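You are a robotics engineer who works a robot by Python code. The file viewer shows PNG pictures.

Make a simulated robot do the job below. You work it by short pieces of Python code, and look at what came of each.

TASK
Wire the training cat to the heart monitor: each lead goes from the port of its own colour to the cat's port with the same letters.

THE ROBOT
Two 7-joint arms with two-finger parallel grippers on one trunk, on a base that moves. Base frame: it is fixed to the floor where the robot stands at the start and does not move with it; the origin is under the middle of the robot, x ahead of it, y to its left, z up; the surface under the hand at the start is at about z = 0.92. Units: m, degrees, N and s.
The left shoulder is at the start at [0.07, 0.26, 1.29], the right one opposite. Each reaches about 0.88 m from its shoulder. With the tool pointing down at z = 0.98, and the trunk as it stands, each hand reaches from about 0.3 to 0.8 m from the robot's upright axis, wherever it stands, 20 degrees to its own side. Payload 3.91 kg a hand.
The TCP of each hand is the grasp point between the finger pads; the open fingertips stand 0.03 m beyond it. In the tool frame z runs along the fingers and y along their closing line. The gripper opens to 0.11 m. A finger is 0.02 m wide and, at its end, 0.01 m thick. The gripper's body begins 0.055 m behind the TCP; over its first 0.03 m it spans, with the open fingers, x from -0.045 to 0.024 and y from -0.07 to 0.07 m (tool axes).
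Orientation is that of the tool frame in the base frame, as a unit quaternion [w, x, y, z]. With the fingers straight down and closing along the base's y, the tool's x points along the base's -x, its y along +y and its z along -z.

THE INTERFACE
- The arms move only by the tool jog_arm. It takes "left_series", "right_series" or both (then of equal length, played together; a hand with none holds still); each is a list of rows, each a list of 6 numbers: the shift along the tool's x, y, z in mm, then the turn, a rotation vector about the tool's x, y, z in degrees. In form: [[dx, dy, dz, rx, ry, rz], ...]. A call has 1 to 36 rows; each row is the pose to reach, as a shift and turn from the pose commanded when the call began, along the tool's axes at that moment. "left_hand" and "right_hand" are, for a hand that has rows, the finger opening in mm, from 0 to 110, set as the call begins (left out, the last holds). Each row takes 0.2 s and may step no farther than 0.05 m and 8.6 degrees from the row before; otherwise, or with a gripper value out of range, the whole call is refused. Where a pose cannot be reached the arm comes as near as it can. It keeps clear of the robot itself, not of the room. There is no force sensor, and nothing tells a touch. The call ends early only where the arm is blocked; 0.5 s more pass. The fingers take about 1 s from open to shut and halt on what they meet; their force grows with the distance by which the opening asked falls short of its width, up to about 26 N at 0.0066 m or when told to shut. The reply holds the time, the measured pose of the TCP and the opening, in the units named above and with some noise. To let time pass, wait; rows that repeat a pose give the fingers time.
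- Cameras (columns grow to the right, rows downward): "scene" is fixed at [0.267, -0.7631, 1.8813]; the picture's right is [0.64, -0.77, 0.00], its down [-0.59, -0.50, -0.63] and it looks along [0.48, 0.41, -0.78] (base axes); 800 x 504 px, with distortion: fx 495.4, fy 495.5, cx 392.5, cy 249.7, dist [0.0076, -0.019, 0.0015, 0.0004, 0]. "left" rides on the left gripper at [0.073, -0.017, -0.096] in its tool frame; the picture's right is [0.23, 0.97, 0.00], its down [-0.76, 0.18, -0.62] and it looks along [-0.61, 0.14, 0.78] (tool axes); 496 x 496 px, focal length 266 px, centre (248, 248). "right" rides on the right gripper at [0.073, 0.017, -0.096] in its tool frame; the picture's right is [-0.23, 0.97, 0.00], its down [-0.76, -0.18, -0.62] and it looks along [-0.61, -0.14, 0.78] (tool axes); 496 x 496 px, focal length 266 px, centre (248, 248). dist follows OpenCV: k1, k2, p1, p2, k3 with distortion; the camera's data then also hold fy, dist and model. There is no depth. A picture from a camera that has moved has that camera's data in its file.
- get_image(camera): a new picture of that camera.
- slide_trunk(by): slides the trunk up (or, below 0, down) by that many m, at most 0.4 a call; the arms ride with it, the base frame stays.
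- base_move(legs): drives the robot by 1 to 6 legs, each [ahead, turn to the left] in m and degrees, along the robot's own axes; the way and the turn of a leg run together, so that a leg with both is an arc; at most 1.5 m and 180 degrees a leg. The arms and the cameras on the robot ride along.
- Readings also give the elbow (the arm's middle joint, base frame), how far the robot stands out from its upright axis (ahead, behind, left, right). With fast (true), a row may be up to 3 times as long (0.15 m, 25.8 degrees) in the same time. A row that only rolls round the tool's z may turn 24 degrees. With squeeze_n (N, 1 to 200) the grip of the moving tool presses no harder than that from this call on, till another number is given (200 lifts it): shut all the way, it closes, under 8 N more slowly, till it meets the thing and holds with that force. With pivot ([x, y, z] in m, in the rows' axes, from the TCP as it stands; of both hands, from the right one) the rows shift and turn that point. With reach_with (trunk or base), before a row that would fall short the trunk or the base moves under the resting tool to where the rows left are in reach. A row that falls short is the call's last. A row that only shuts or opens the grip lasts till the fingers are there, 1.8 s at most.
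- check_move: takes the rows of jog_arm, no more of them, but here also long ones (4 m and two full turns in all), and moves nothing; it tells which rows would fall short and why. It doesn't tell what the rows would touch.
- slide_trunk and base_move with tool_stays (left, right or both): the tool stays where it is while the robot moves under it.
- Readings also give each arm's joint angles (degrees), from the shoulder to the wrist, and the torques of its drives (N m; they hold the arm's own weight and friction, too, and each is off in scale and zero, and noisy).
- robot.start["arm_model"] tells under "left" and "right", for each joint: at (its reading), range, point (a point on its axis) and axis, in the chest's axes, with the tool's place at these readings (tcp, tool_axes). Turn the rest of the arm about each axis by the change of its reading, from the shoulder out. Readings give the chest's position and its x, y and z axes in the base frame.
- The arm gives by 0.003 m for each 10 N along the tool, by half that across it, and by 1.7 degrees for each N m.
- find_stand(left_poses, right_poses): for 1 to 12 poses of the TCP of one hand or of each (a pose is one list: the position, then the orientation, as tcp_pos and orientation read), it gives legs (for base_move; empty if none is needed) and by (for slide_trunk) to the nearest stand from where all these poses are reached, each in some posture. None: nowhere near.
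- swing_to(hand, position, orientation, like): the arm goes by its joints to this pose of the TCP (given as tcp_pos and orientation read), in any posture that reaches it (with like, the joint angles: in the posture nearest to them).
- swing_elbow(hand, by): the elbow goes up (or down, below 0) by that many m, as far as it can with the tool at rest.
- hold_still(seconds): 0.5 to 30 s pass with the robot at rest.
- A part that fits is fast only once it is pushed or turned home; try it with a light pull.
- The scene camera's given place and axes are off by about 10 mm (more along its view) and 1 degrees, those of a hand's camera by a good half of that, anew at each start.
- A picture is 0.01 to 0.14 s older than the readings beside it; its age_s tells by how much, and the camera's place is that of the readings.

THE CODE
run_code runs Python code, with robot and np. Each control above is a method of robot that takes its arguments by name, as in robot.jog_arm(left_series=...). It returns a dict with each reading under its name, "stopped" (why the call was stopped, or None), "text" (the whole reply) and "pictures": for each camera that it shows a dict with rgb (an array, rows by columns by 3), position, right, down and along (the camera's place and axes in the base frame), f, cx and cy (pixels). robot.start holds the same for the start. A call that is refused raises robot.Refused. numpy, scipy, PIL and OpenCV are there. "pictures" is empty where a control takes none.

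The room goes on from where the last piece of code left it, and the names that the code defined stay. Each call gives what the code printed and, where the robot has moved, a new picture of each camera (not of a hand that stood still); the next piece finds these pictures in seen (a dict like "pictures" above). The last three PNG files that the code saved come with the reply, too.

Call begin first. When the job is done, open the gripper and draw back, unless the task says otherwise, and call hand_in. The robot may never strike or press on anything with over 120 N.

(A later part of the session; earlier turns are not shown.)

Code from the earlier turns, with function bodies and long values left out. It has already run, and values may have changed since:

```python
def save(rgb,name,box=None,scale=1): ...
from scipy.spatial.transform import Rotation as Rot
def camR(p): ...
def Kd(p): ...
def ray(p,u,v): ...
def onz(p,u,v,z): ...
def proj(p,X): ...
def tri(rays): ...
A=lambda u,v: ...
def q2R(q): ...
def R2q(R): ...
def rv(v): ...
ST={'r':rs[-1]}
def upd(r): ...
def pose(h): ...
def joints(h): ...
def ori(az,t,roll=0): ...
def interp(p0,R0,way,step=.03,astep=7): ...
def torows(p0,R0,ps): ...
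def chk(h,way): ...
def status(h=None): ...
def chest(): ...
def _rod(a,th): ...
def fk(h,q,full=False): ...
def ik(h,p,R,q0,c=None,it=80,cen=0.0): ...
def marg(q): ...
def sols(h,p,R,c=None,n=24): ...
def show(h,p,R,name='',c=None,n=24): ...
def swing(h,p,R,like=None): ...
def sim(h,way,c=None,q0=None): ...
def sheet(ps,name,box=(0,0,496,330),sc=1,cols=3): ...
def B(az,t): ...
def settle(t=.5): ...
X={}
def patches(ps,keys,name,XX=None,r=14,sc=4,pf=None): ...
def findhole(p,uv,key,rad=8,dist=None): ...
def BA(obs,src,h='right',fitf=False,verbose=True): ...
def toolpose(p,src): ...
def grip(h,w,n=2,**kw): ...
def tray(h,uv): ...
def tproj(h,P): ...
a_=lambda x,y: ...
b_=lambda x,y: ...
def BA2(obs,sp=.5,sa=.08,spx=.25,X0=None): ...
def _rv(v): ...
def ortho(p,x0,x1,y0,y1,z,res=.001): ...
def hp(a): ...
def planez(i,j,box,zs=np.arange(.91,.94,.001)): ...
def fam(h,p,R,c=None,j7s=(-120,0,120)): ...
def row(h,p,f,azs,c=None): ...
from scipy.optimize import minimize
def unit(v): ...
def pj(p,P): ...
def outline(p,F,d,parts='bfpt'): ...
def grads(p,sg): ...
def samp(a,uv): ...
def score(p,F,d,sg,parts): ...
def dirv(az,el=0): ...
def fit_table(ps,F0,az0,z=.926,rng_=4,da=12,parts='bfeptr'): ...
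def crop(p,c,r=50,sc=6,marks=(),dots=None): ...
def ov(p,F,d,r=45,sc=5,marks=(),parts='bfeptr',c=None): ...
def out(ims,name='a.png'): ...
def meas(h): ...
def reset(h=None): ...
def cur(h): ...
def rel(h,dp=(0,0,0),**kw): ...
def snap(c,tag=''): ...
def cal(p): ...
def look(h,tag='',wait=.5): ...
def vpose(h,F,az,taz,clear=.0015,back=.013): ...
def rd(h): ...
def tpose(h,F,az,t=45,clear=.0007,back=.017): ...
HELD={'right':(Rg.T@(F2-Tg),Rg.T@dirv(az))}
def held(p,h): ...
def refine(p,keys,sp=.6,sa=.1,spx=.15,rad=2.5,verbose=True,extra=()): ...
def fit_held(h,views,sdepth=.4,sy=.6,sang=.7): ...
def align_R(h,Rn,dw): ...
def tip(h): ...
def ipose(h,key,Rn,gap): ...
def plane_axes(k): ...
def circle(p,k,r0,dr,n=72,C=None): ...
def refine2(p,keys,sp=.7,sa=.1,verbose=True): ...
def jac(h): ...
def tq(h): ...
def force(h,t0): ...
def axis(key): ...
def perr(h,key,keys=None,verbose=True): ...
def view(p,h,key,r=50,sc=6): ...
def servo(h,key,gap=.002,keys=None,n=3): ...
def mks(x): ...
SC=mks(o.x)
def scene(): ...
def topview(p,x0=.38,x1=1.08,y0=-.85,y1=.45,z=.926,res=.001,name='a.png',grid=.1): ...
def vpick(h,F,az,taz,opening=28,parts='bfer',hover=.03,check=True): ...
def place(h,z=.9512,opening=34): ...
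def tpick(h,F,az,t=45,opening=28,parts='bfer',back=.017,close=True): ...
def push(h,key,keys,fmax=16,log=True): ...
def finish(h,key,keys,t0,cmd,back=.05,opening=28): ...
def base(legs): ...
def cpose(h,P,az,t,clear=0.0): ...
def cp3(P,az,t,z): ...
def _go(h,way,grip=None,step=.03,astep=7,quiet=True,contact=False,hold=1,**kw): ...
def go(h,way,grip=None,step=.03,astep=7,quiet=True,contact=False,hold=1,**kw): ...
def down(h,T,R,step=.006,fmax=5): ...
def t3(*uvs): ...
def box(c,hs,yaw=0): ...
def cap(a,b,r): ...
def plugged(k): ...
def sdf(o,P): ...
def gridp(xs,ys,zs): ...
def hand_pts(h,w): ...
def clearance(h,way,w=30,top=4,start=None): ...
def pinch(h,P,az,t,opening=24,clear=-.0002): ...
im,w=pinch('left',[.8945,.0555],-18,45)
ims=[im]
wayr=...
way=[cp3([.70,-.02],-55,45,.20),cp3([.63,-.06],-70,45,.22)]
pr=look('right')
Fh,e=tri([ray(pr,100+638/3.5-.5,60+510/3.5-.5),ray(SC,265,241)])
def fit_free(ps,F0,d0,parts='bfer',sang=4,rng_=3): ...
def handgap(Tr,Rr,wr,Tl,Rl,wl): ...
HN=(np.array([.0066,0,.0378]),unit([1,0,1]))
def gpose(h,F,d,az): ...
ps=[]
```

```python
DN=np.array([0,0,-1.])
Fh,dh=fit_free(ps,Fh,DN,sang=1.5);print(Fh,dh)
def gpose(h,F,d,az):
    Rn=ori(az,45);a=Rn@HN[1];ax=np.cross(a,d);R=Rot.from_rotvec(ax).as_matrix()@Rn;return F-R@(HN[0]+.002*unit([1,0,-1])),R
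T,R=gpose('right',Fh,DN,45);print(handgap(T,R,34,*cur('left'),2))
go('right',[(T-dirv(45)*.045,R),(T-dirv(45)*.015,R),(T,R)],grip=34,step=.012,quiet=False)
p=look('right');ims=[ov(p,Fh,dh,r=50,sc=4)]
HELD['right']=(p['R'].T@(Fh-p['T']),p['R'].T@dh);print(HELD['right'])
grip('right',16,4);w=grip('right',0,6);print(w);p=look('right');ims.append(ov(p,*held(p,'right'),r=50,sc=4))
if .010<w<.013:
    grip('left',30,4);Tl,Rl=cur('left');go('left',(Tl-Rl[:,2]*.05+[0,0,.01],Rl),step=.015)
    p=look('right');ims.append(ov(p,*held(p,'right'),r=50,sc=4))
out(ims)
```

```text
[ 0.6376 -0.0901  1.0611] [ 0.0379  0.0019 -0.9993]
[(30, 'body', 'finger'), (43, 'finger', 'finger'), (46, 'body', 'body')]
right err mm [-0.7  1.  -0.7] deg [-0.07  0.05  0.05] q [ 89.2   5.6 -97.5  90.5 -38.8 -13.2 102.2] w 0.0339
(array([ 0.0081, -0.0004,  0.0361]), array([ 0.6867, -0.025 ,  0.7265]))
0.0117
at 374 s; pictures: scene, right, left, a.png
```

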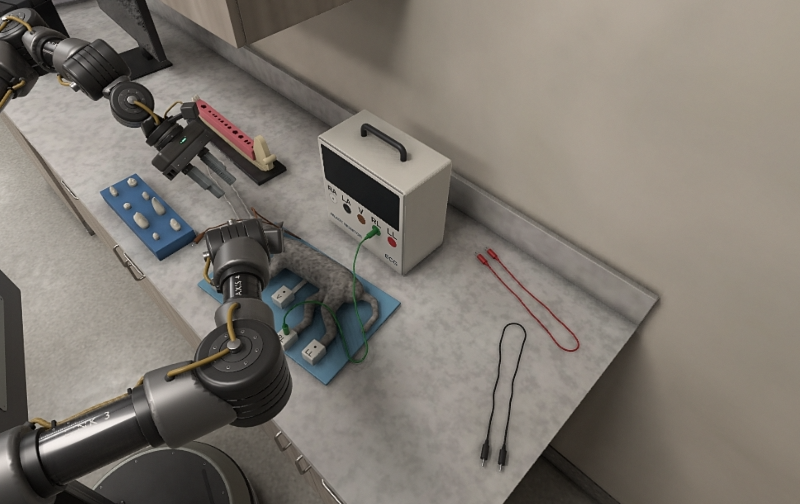

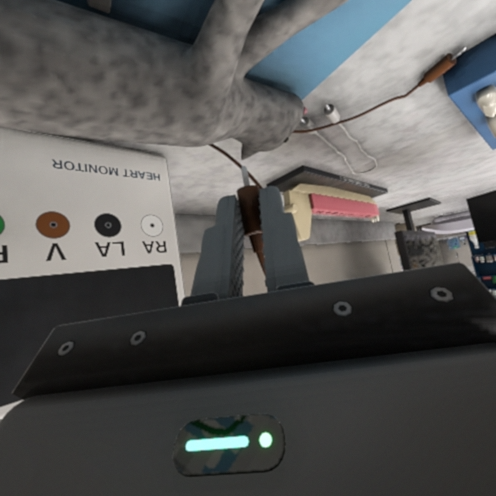

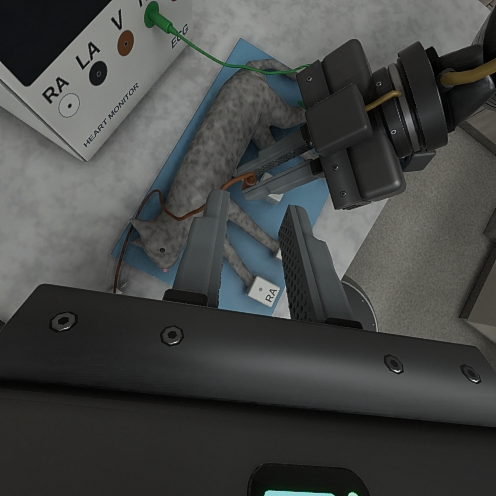

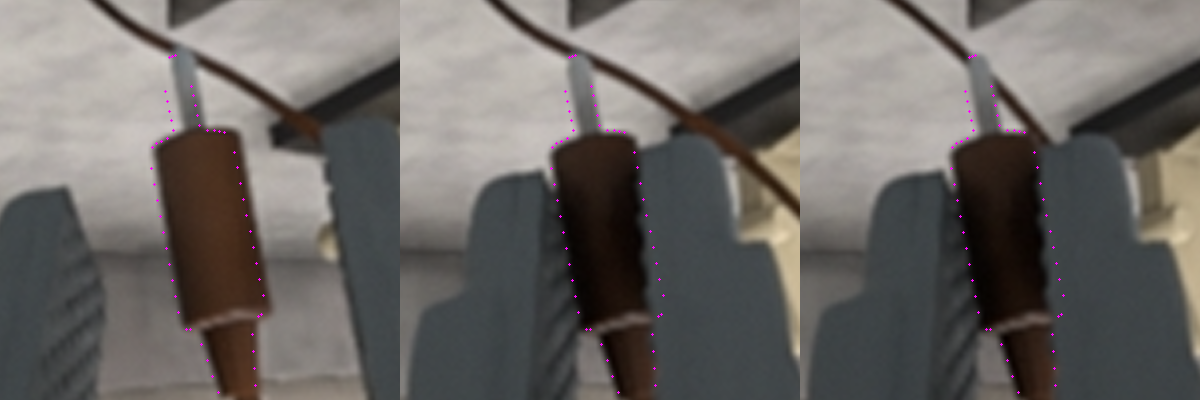

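```python
HELD['right']=(HELD['right'][0]*[1,0,1],unit([1,0,1]))
T,R=ipose('right','cV',ori(8,45),.085)
wl=[([.60,.07,1.12],B(-80,60)),([.60,.0,1.055],B(-88,72))]
print(sim('right',[(T,R)]),sim('left',wl),handgap(T,R,12,*wl[-1],90));clearance('left',wl,90);clearance('right',[(T,R)],12)
go('left',wl[:1],grip=90);go('right',(T,R),step=.015,quiet=False);go('left',wl[1:],step=.02,quiet=False)
pr=refine2(look('right'),['cV','cLA','cRA','cLL','mV','mLA','mRA']);pl=refine2(look('left',wait=0),['cV','cLL','cLA'])
out([ov(pr,*held(pr,'right'),r=40,sc=6),ov(pl,*held(pr,'right'),r=40,sc=6)],'b.png')
HELD['right']=fit_held('right',[(pr,pr,'hfpt'),(pr,pl,'hfptr')],sdepth=2,sang=1.5);print(HELD)
out([ov(pr,*held(pr,'right'),r=40,sc=6),ov(pl,*held(pr,'right'),r=40,sc=6)])
```

```text
(array([ 90.,   3., -97., 103., -64., -43., 153.]), 19, np.float64(0.0)) (array([  65.,   66.,  -97.,  114.,   -1.,   13., -117.]), 15, np.float64(0.0)) [(83, 'body', 'finger'), (107, 'finger', 'finger'), (131, 'cam', 'finger')]
clear mm: finger-body 55, finger-head 61, finger-flegs 71, body-head 72 | q [  65.   66.  -97.  114.   -1.   13. -117.]
clear mm: finger-body 81, cam-pcRL 92, finger-hlegs 96, finger-flegs 98 | q [ 90.   3. -97. 103. -64. -43. 153.]
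right err mm [-0.   0.5  0.2] deg [-0.03  0.09 -0.24] q [ 92.4   1.9 -98.7 103.3 -63.6 -41.7 154.8] w 0.0117
left err mm [ 0.7  0.5 -0. ] deg [-0.15 -0.18 -0.1 ] q [  72.9   66.3 -107.3  114.4    3.4   13.3 -115.9] w 0.0896
refine right [-0.09 -0.27  0.11 -0.   -0.02 -0.02] {'cV': 0.0, 'mRA': 0.01}
refine left [ 0.25 -0.2  -0.07 -0.03 -0.01  0.05] {'cV': 0.05, 'cLL': 0.05, 'cLA': 0.03}
held fit [-0.52 -0.09 -1.06 -2.13 -0.16]
{'right': (array([ 0.0085, -0.0001,  0.035 ]), array([ 0.7086, -0.0371,  0.7046]))}
at 380 s; pictures: scene, right, left, b.png, a.png
```

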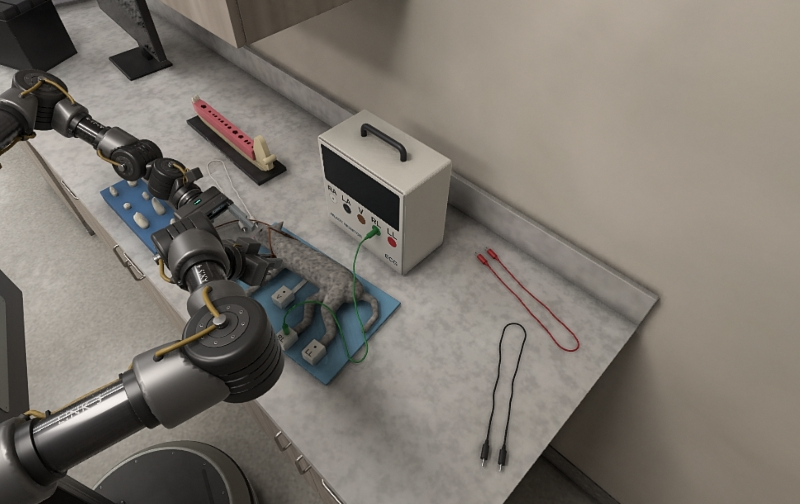

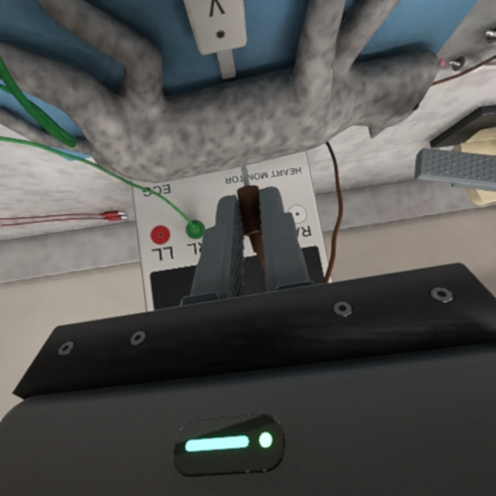

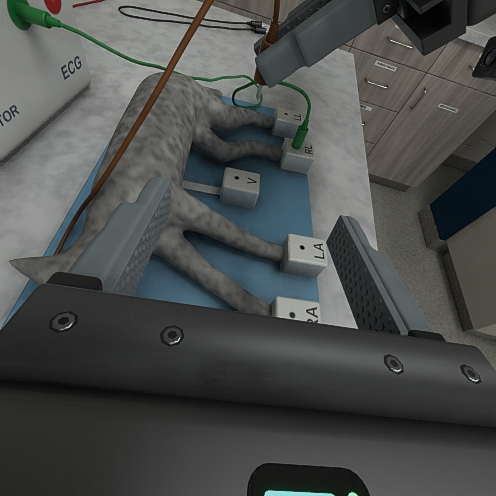

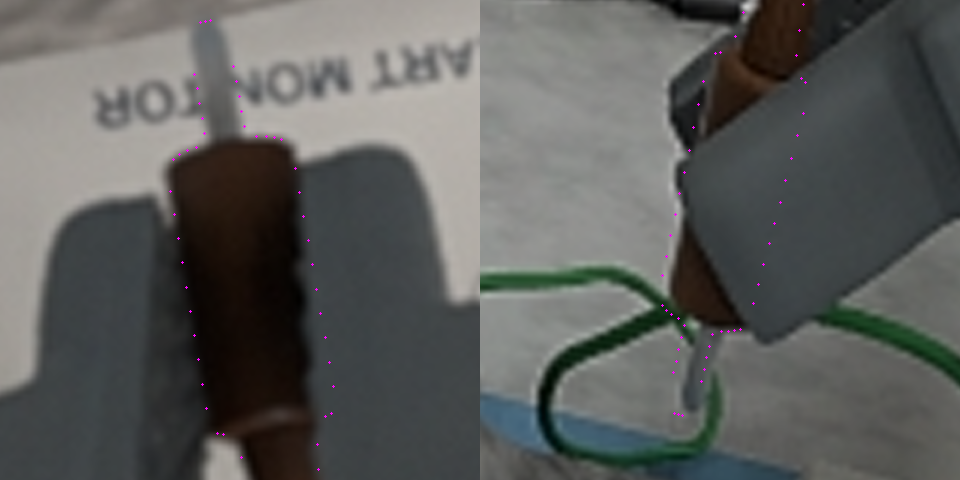

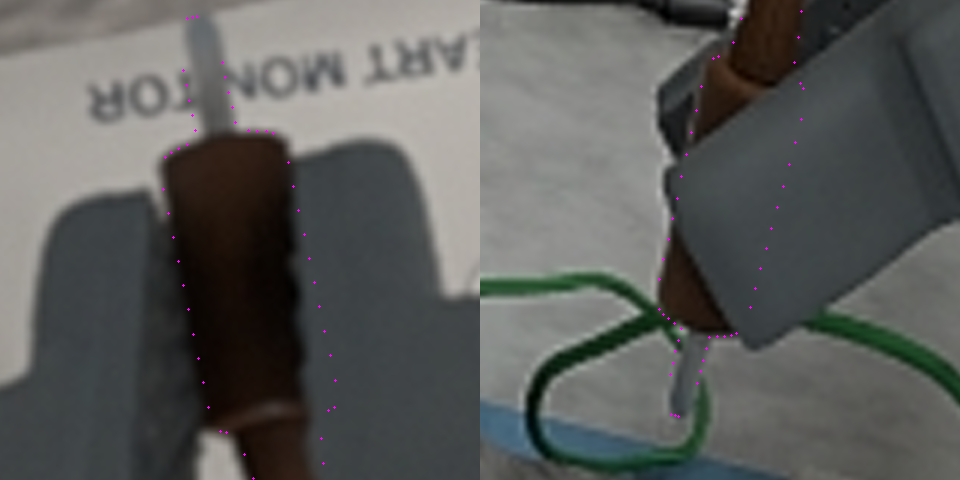

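```python
YC={'right':0.00005,'left':0.0}
def fit_held(h,views,sdepth=.3,sang=.5,sy=.1):
    F0,d0=HELD[h];F0=np.array([F0[0],YC[h],F0[2]]);d0=unit(d0*[1,0,1]);up=np.cross(d0,[0,1,0])
    mk=lambda x:(F0+(d0*x[0]+np.array([0,1,0])*x[1]+up*x[2])/1000,unit(d0+np.radians(x[3])*up))
    def f(x,sg):
        F,d=mk(x);return -sum(score(p,o['T']+o['R']@F,o['R']@d,sg,parts) for o,p,parts in views)+.02*((x[1]/sy)**2+(x[2]/sdepth)**2+(x[3]/sang)**2)
    x=np.zeros(4)
    for sg in(1.3,.7):x=minimize(f,x,args=(sg,),method='Nelder-Mead',options=dict(initial_simplex=x+np.vstack([np.zeros(4),np.diag([.5,.1,min(.5,sdepth),min(1,sang)])]),xatol=.01,fatol=1e-5,maxiter=1000)).x
    print('held fit',x.round(2));return mk(x)
HELD['right']=fit_held('right',[(pr,pr,'hft'),(pr,pl,'hfptr')],sdepth=2,sang=2);print(HELD)
out([ov(pr,*held(pr,'right'),r=40,sc=5),ov(pl,*held(pr,'right'),r=33.3,sc=6.007)[:400,:400]],'b.png')
T,R=ipose('right','cV',ori(3,45),.02);T2,_=ipose('right','cV',ori(3,45),-.015)
clearance('right',[(T,R),(T2,R)],12,top=6);print(chk('right',[(T,R),(T2,R)]),handgap(T2,R,12,*cur('left'),90))
go('right',(T,R),step=.012,quiet=False)
KV=['cV','cLA','cRA','cLL','mV','mLA','mRA','mLL']
p,dep,lat=perr('right','cV',KV);rel('right',-lat+np.array([0,0,dep+.004]),step=.006,contact=True)
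p,dep,lat=perr('right','cV',KV);pl=refine2(look('left',wait=0),['cV','cLL','cLA'])
out([view(p,'right','cV',r=40,sc=7.5),ov(pl,*held(p,'right'),r=30,sc=10,marks=[(pj(pl,X['cV'])[0],(255,255,0))])])
```

```text
held fit [ 0.03  0.02 -0.25 -0.27]
{'right': (array([0.0087, 0.0001, 0.0348]), array([ 0.7124, -0.    ,  0.7018]))}
clear mm: finger-cV 1, body-pcRL 8, finger-hlegs 22, finger-flegs 33, finger-mat 36, finger-body 46 | q [ 76.   2. -98.  96. -56. -55. 142.]
every row is in reach [(52, 'body', 'finger'), (95, 'finger', 'finger'), (109, 'wrist', 'finger')]
right err mm [ 0.9  0.2 -0.2] deg [-0.03  0.16 -0.04] q [  86.4   -0.7 -103.1   98.6  -60.7  -48.4  155.9] w 0.0117
refine right [ 0.11 -0.36 -0.    0.01 -0.   -0.06] {'cV': 0.0, 'mRA': 0.03, 'mLL': 0.0}
depth -19.58 lateral [ 0.52 -0.37  0.  ] tilt [-0.15 -0.03  0.  ]
refine right [ 0.18 -0.36 -0.04  0.03 -0.01 -0.05] {'cV': 0.01, 'mV': 0.17, 'mRA': 0.02, 'mLL': 0.07}
depth -4.23 lateral [0.38 0.29 0.  ] tilt [-0.13  0.02  0.  ]
refine left [ 0.54 -0.14 -0.14  0.04  0.02 -0.14] {'cV': 0.21, 'cLL': 0.19, 'cLA': 0.06}
at 383 s; pictures: scene, right, b.png, a.png
```

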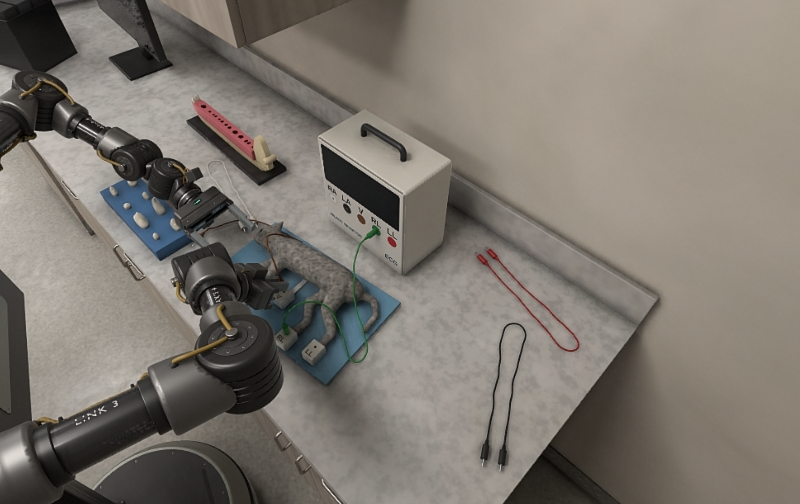

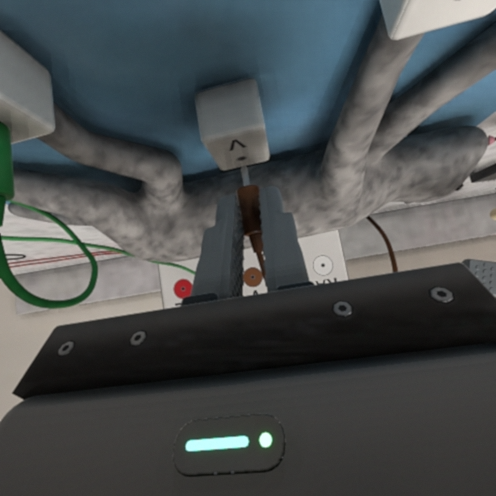

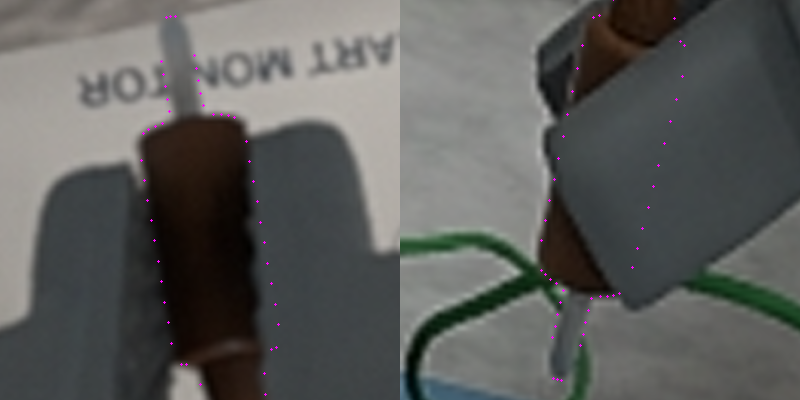

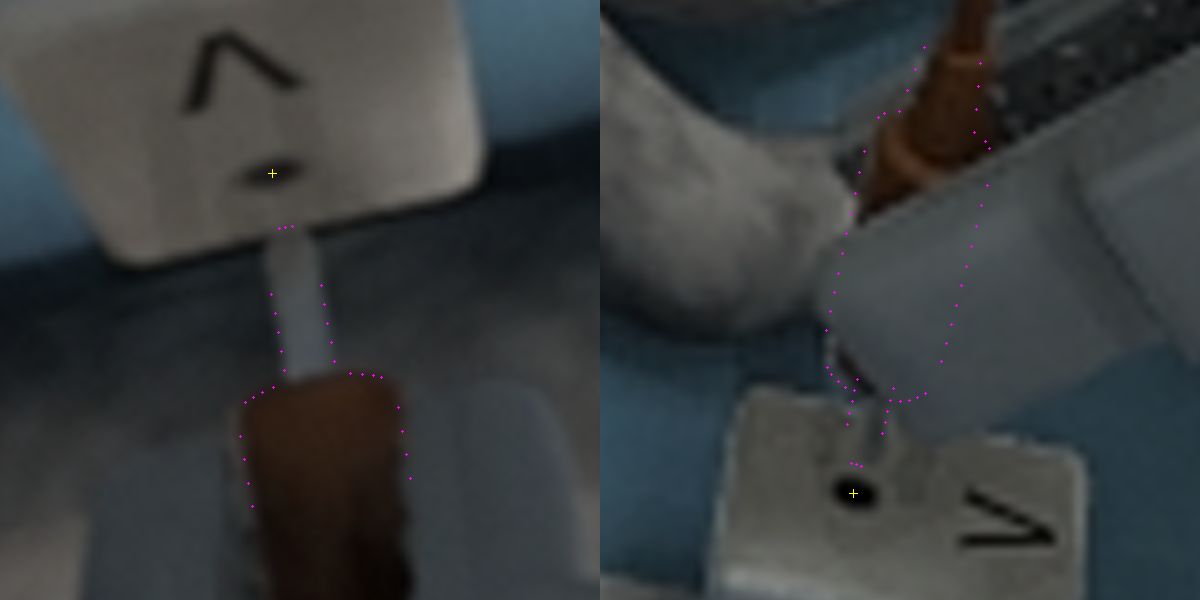

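```python
rel('right',(0,-.0003,0),contact=True)
KV2=['mV','mRA','mLL']
ok,t0,cmd,dep,ims=push('right','cV',KV2)
print(ok,cmd,dep);out(ims[::2][:4]+ims[-1:],'b.png')
if ok:
    im=finish('right','cV',KV2,t0,cmd,back=.06)
    pl=refine2(look('left',wait=0),['cLL','cLA']);out([im,ov(pl,X['cV'],DN,r=31.25,sc=8,parts='bfer')]);plugged('cV')
```

```text
depth -4.36 lateral [0.24 0.22 0.  ] tilt [-0.13  0.04  0.  ]
cmd -1.4 force [ 1.3  0.4 -1.8] depth -1.40 lateral [-0.54 -0.07  0.  ] tilt [-0.15  0.11  0.  ]
cmd 1.6 force [-0.7 -0.3  0.3] depth 1.74 lateral [ 0.03 -0.36  0.  ] tilt [-0.14  0.    0.  ]
cmd 4.6 force [-1.2 -0.7 -1.9] depth 3.65 lateral [ 0.35 -0.12  0.  ] tilt [0.01 0.12 0.  ]
cmd 7.6 force [-1.8 -1.2 -2.8] depth 5.73 lateral [ 0.79 -0.24  0.  ] tilt [-0.04  0.1   0.  ]
cmd 10.6 force [ 0.7  0.6 -6.1] depth 8.23 lateral [ 0.29 -0.38  0.  ] tilt [ 0.06 -0.04  0.  ]
cmd 12.6 force [ 0.8  0.9 -8.4] depth 9.15 lateral [ 0.19 -0.29  0.  ] tilt [ 0.19 -0.1   0.  ]
cmd 14.6 force [ 0.3  0.9 -9.8] depth 10.04 lateral [ 0.7  -0.29  0.  ] tilt [ 0.37 -0.1   0.  ]
cmd 16.6 force [-0.1  0.7 -8.7] depth 12.83 lateral [ 0.07 -0.11  0.  ] tilt [0.23 0.05 0.  ]
cmd 18.6 force [  0.2   0.9 -10.3] depth 13.94 lateral [ 0.59 -0.27  0.  ] tilt [ 0.33 -0.01  0.  ]
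cmd 20.6 force [  0.9   1.6 -14.2] depth 14.20 lateral [ 0.87 -0.24  0.  ] tilt [0.51 0.02 0.  ]
True 0.020637846870089058 0.014200604716836818
cmd 0.0122 force [0.6 0.2 5.2] depth 14.21 lateral [ 1.41 -0.27  0.  ] tilt [-0.67  0.    0.  ]
cmd 0.0143 force [ 1.8 -0.6  1.6] depth 13.75 lateral [ 0.94 -0.08  0.  ] tilt [-0.13  0.1   0.  ]
right err mm [0.6 0.3 0.6] deg [0.12 0.14 0.06] q [  86.6   -0.6 -101.1  108.4  -73.2  -51.6  169.9] w 0.0279
refine right [ 0.01 -0.2   0.49 -0.   -0.05 -0.02] {'mV': 0.02}
refine left [ 0.51  0.08  0.05 -0.02 -0.02  0.05] {'cLL': 0.02, 'cLA': 0.01}
at 404 s; pictures: scene, right, b.png, a.png
```

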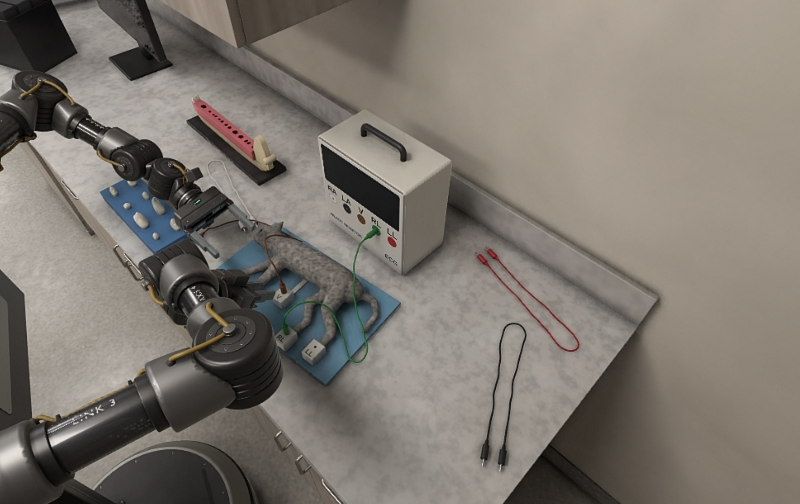

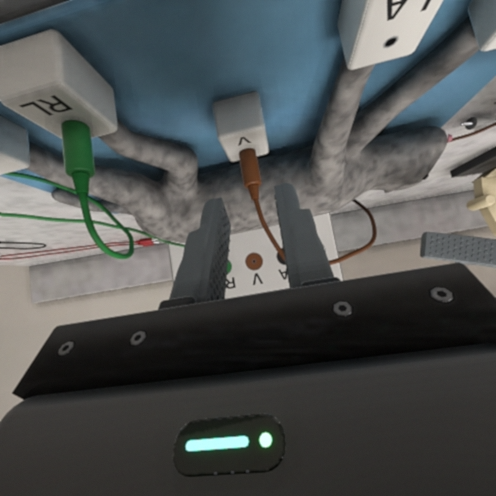

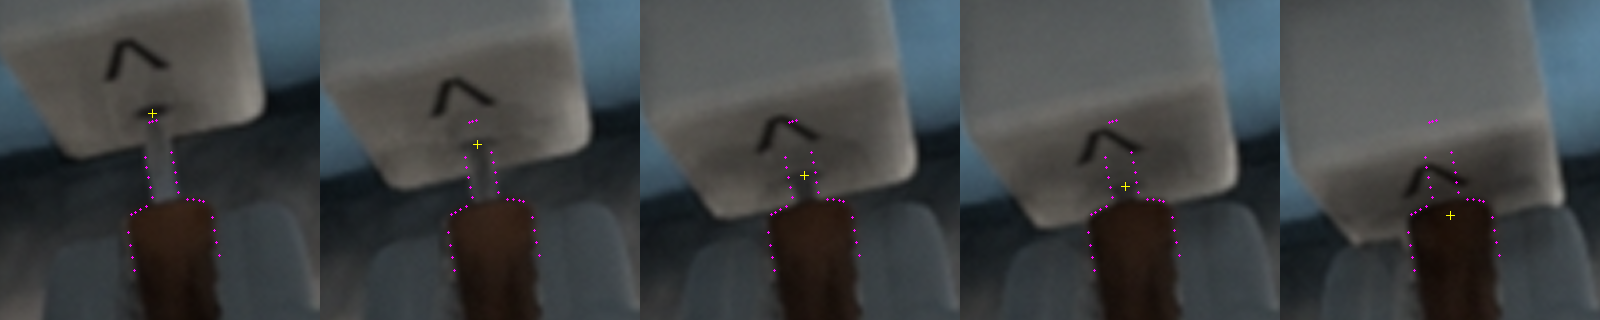

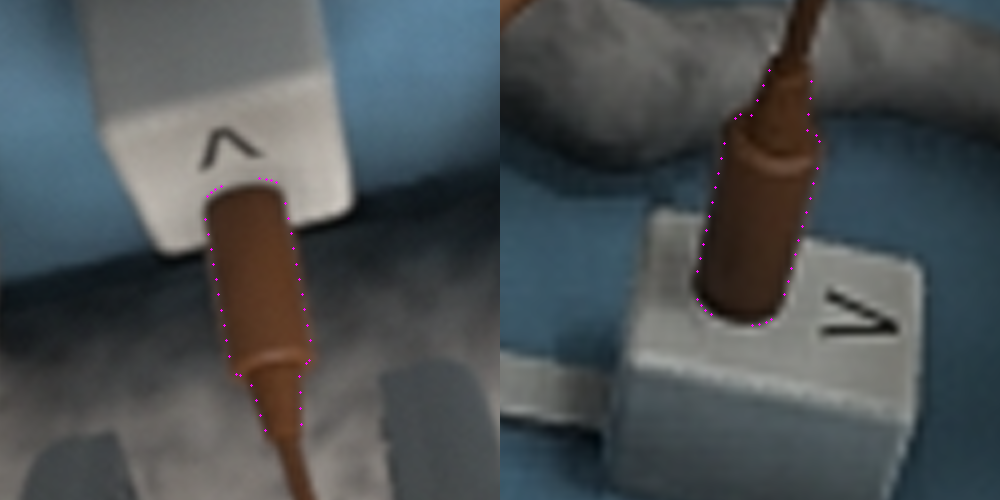

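```python
T,R=cur('right')
wr=[(T+[0,0,.05],ori(15,45)),([.53,-.20,1.15],ori(35,42)),([.48,-.36,1.16],ori(50,40)),([.45,-.48,1.16],B(25,35)@rv([0,0,80])),([.43,-.54,1.16],B(20,35))]
print(sim('right',wr));clearance('right',wr,30);go('right',wr,quiet=False)
wl=[([.60,.04,1.10],B(-85,55)),([.63,.11,1.06],B(-70,10))];clearance('left',wl,90);go('left',wl,step=.02)
p=look('left');topview(p,.52,.80,-.05,.3,res=.0004,name='a.png',grid=.02)
```

```text
(array([ 112.,   65., -107.,  115.,  -55.,    5.,  -79.]), 11, np.float64(0.0))
clear mm: finger-pcV 38, finger-hlegs 48, finger-pcRL 51, finger-flegs 56 | q [ 113.   65. -107.  115.  -54.    5.  -79.]
right err mm [ 0.2  0.2 -0.1] deg [-0.06  0.16  0.17] q [107.6  65.5 -99.2 114.5 -58.6   4.4 -79.7] w 0.0279
clear mm: finger-body 63, finger-head 65, finger-flegs 78, finger-cRA 84 | q [ 105.   55. -110.  116.  -70.    2.  -77.]
at 415 s; pictures: scene, right, left, a.png
```

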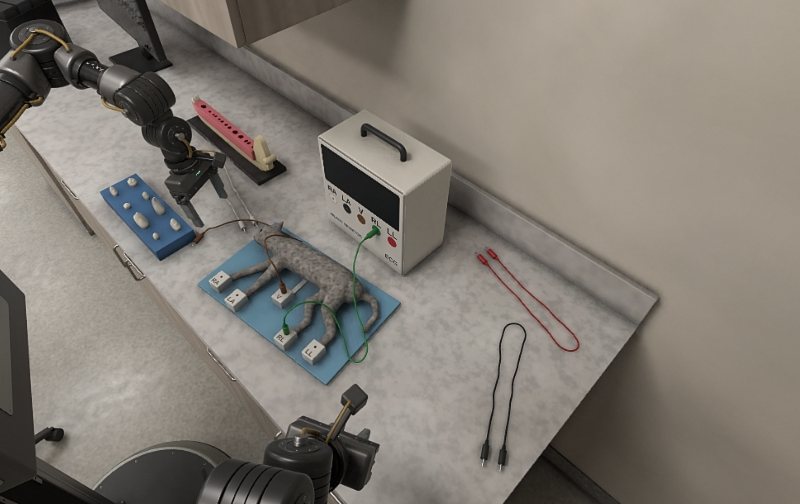

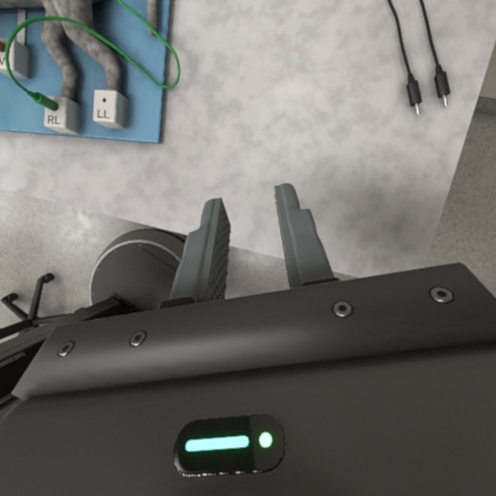

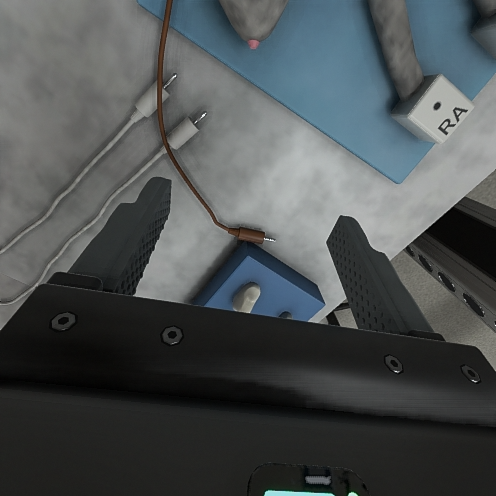

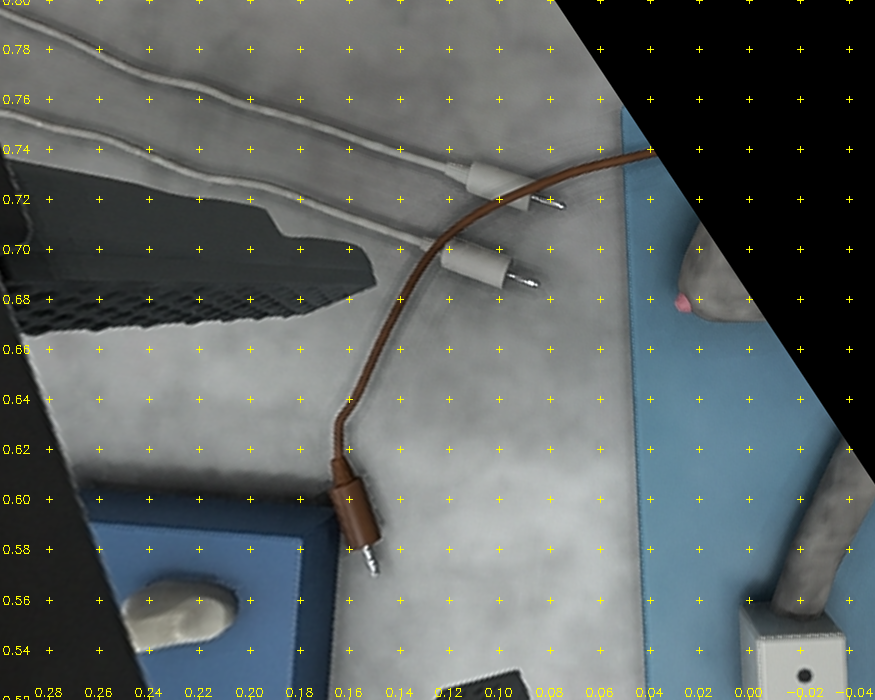

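```python
im,w=pinch('left',[.662,.1485],-25,3,opening=22)
ims=[im]
if w>.001:
    way=[cp3([.665,.135],-25,3,.03),cp3([.66,.10],-25,3,.10),cp3([.64,.03],-25,3,.20),cp3([.63,-.02],-25,3,.23)]
    clearance('left',way,3);print(sim('left',way));go('left',way,step=.012,quiet=False);print(ST['r']['left_gripper_width'])
    wayr=[([.44,-.48,1.16],B(20,40)@rv([0,0,60])),([.46,-.38,1.15],B(30,45)@rv([0,0,120])),([.48,-.26,1.14],ori(45,45)),([.51,-.15,1.11],ori(45,45))]
    print(sim('right',wayr),handgap(*wayr[-1],70,*cur('left'),2));clearance('right',wayr,70)
    go('right',wayr,grip=70,quiet=False);settle(2);pr=look('right');save(pr['rgb'],'b.png',(100,60,400,320),3.5)
out(ims)
```

```text
clear mm: body-tray 44, finger-tray 59, body-head 64, finger-mat 68 | q [  96.   49. -121.  100.  -62.   -3.  -43.]
pinch width 0.002
clear mm: body-tray 54, arm-upper 60, wrist-upper 62, finger-tray 63 | q [ 126.   25. -123.  102.  -66.   25.  -19.]
(array([ 126.,   25., -123.,  102.,  -66.,   25.,  -19.]), 16, np.float64(0.0))
left err mm [ 1.8 -1.2 -1.8] deg [0.35 0.35 0.01] q [ 122.5   25.7 -117.4  100.8  -71.7   23.7  -20.5] w 0.002
0.002
(array([ 94.,  19., -98., 120., -43., -23., 116.]), 15, np.float64(0.0)) [(117, 'body', 'body'), (146, 'finger', 'body'), (152, 'finger', 'finger')]
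clear mm: finger-pcRL 90, finger-pcV 99, finger-hlegs 118, finger-cLA 126 | q [ 94.  19. -98. 120. -43. -23. 116.]
right err mm [ 0.4 -0.7 -1.3] deg [ 0.01 -0.26 -0.18] q [ 91.1  19.  -92.9 119.8 -47.4 -23.7 115. ] w 0.0697
at 437 s; pictures: scene, right, left, b.png, a.png
```

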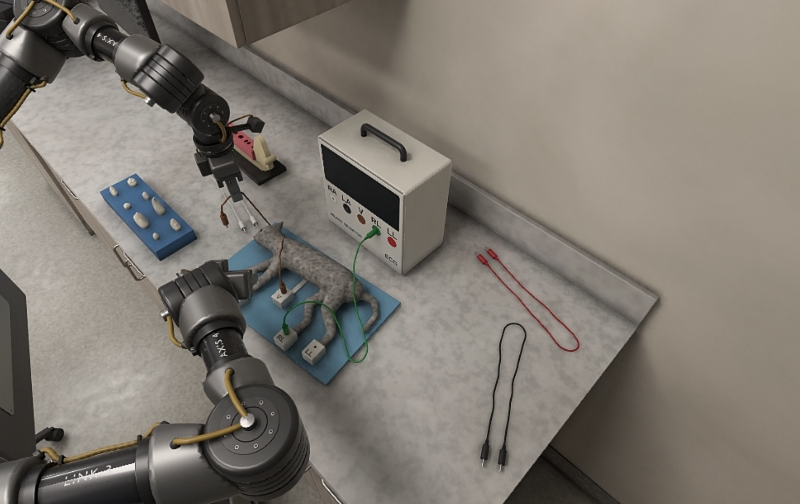

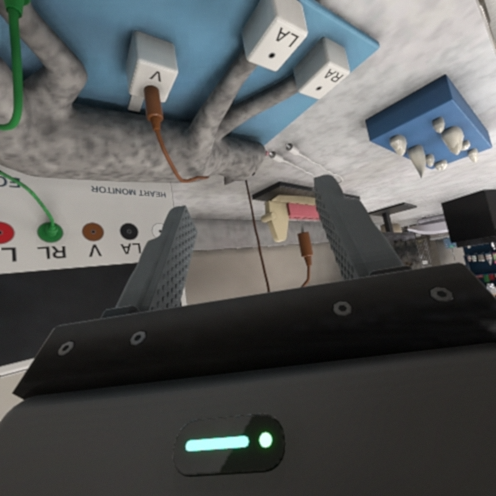

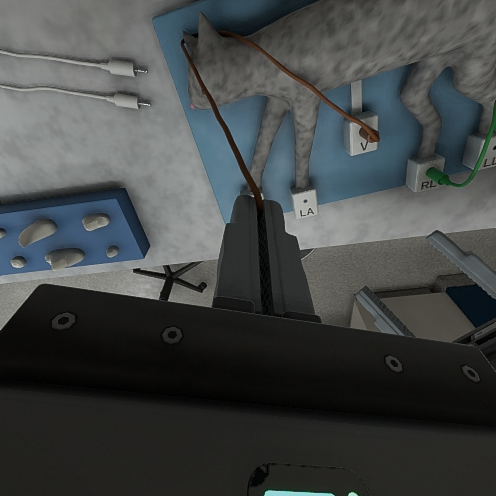

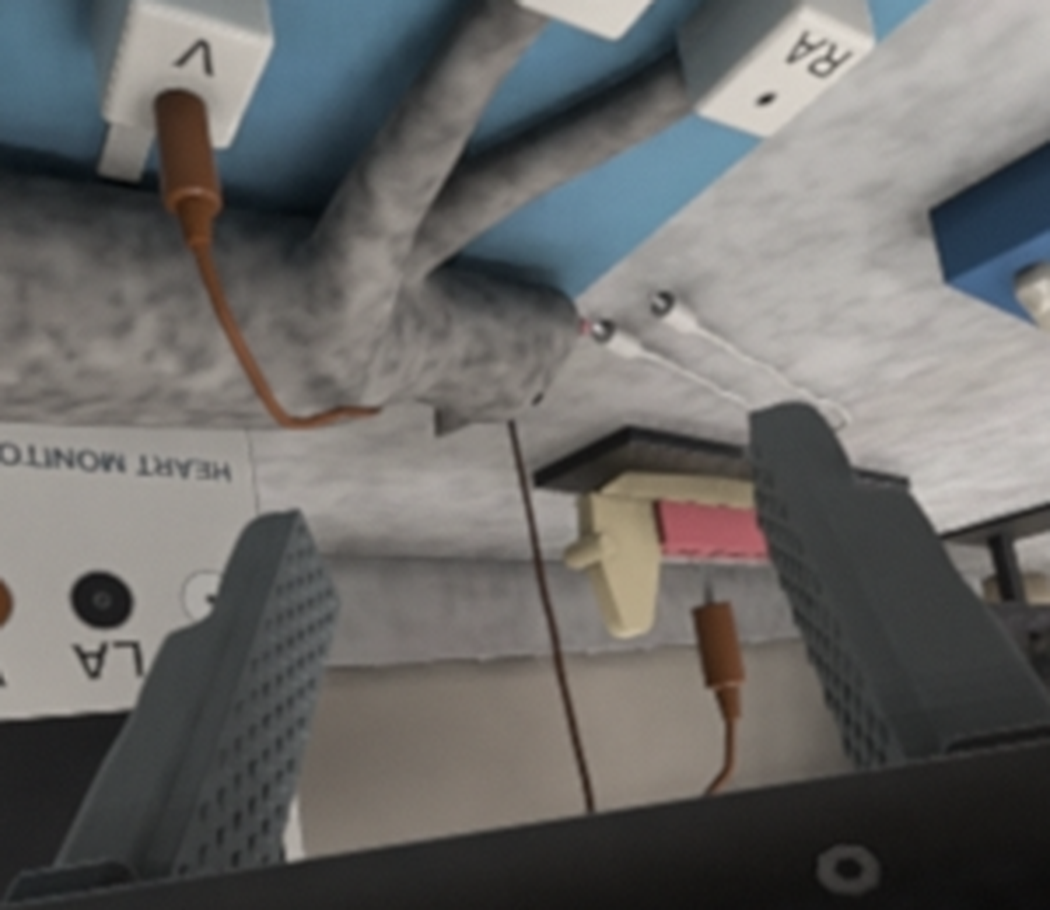

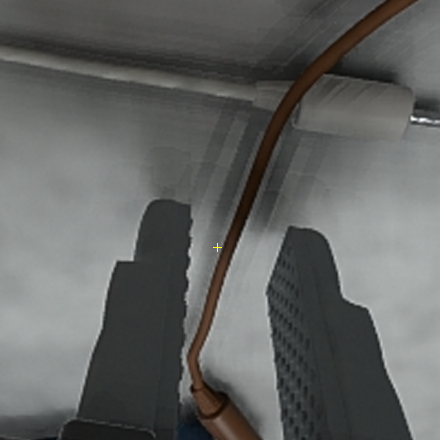

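```python
way=[cp3([.70,.01],-25,10,.19),cp3([.80,.03],-25,25,.16),cp3([.81,.03],-25,25,.21)]
clearance('left',way,3);print(sim('left',way));go('left',way[:2],step=.012,quiet=False)
pr=look('right');ims=[crop(pr,np.array([230,190]),90,3)]
go('left',way[2:],step=.012,quiet=False);pr=look('right');ims.append(crop(pr,np.array([230,190]),90,3));out(ims);print(ST['r']['left_gripper_width'])
save(scene()['rgb'],'b.png',(190,130,370,310),4)
```

```text
clear mm: arm-upper -4, wrist-upper -2, arm-uphandle 32, finger-monitor 64 | q [ 115.   37. -117.   84.  -62.    3.  -44.]
(array([ 115.,   37., -118.,   84.,  -61.,    3.,  -44.]), 17, np.float64(0.0))
left err mm [-1.2 -0.7  0.8] deg [-0.05  0.03 -0.1 ] q [ 113.2   36.6 -124.3   88.8  -53.5    0.1  -40.4] w 0.002
left err mm [-1.9  0.2 -0.6] deg [ 0.05  0.19 -0.23] q [ 117.4   35.6 -123.1   85.3  -57.6    5.5  -42.4] w 0.002
0.002
at 444 s; pictures: scene, left, a.png, b.png
```

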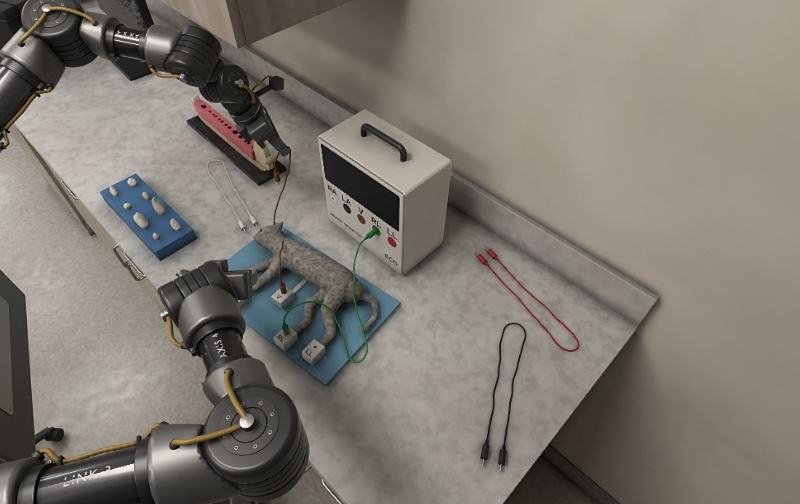

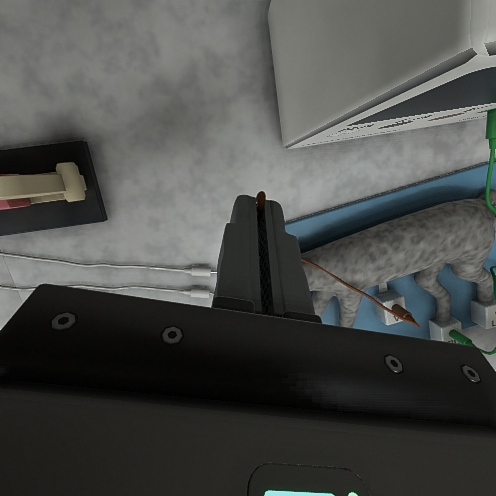

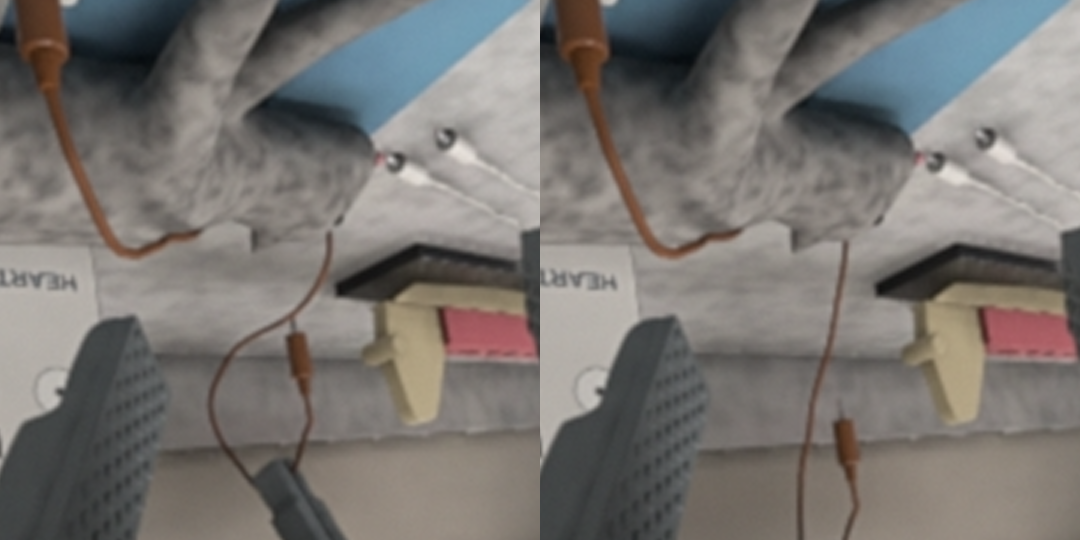

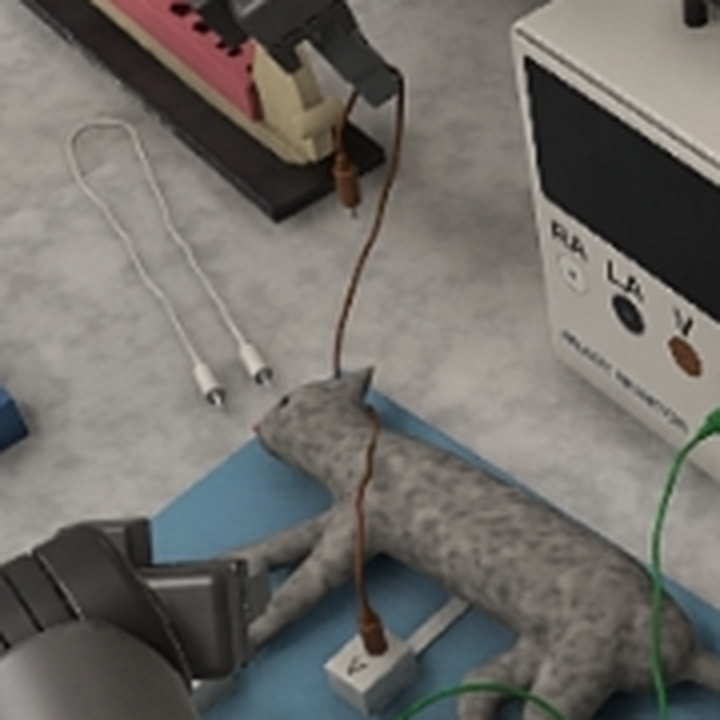

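```python
def sgo(h,way,w=None,minc=.008,**kw):
    if isinstance(way,tuple): way=[way]
    w=w if w is not None else max(kw.get('grip') or 0,ST['r'][h+'_gripper_width']*1000)
    if clearance(h,way,w)<minc: raise RuntimeError('too tight')
    q,m,e=sim(h,way)
    if e>2: raise RuntimeError('out of reach %s %s %s'%(q,m,e))
    return go(h,way,**kw)
rd('left')
go('left',cp3([.81,.03],-25,38,.15),step=.015,quiet=False)
sgo('left',[cp3([.88,.05],-20,50,.115),cp3([.945,.06],-20,52,.12)],step=.012,quiet=False)
pr=look('right');ims=[crop(pr,np.array([230,190]),90,3)]
out(ims);save(scene()['rgb'],'b.png',(190,130,370,310),4);print(ST['r']['left_gripper_width'])
```

```text
cmd [0.8058 0.0317 1.1611] tcp [0.8052, 0.0317, 1.1608] fk [0.8036 0.0322 1.1603] tq [27.16, -1.16, 8.62, -6.44, 0.78, -0.6, 0.13] w 0.002
left err mm [ 0.1  0.8 -0.7] deg [-0.15 -0.48 -0.04] q [ 110.6   42.7 -124.6   98.3  -43.3  -17.8  -41. ] w 0.002
clear mm: body-jawup 41, body-monitor 47, body-jaw 63, finger-monitor 65 | q [  89.   44. -106.   72.  -28.  -21.  -67.]
left err mm [ 1.4 -0.6  0.9] deg [ 0.05 -0.21 -0.08] q [  97.3   41.4 -122.8   72.9  -21.8  -17.5  -57. ] w 0.002
0.002
at 450 s; pictures: scene, left, a.png, b.png
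```

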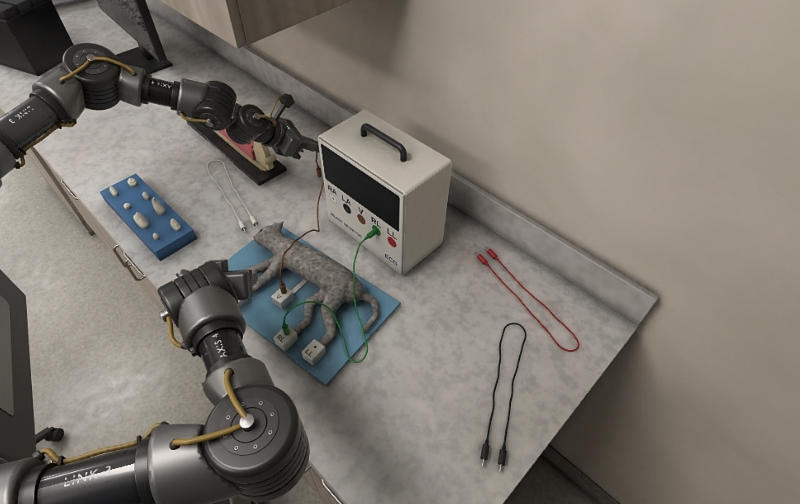

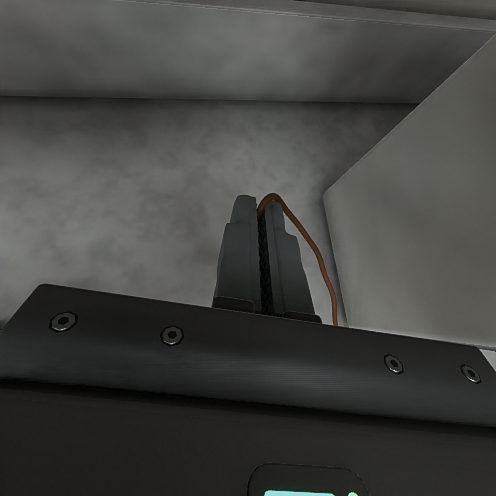

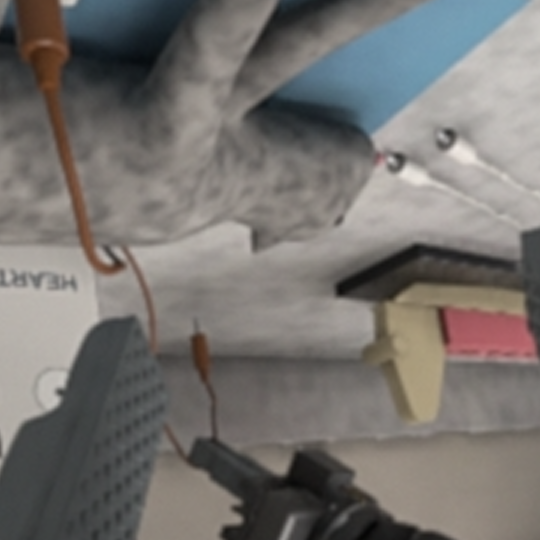

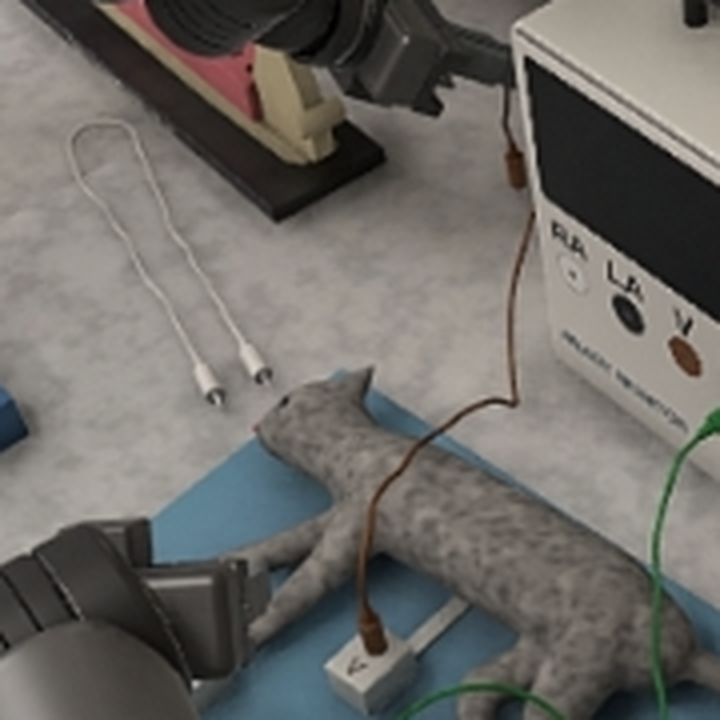

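```python
sgo('left',[cp3([.86,.04],-20,50,.15),cp3([.78,-.03],-25,42,.19),cp3([.70,-.08],-30,22,.21),cp3([.655,-.09],-35,3,.23)],step=.012,quiet=False)
print(handgap(*cur('right'),70,*cur('left'),2),ST['r']['left_gripper_width'])
settle(3);pr=look('right');save(pr['rgb'],'a.png',(100,100,400,320),3);save(scene()['rgb'],'b.png',(190,150,370,310),4)
```

```text
clear mm: finger-monitor 41, body-monitor 45, body-jawup 46, arm-upper 50 | q [ 121.   14. -121.   86.  -68.   29.  -33.]
left err mm [-0.6  0.3  1.2] deg [-0.14  0.35 -0.01] q [ 119.7   14.9 -118.1   84.7  -71.    28.2  -34.9] w 0.002
[(94, 'body', 'body'), (122, 'finger', 'finger'), (128, 'finger', 'body')] 0.002
at 461 s; pictures: scene, left, a.png, b.png
```

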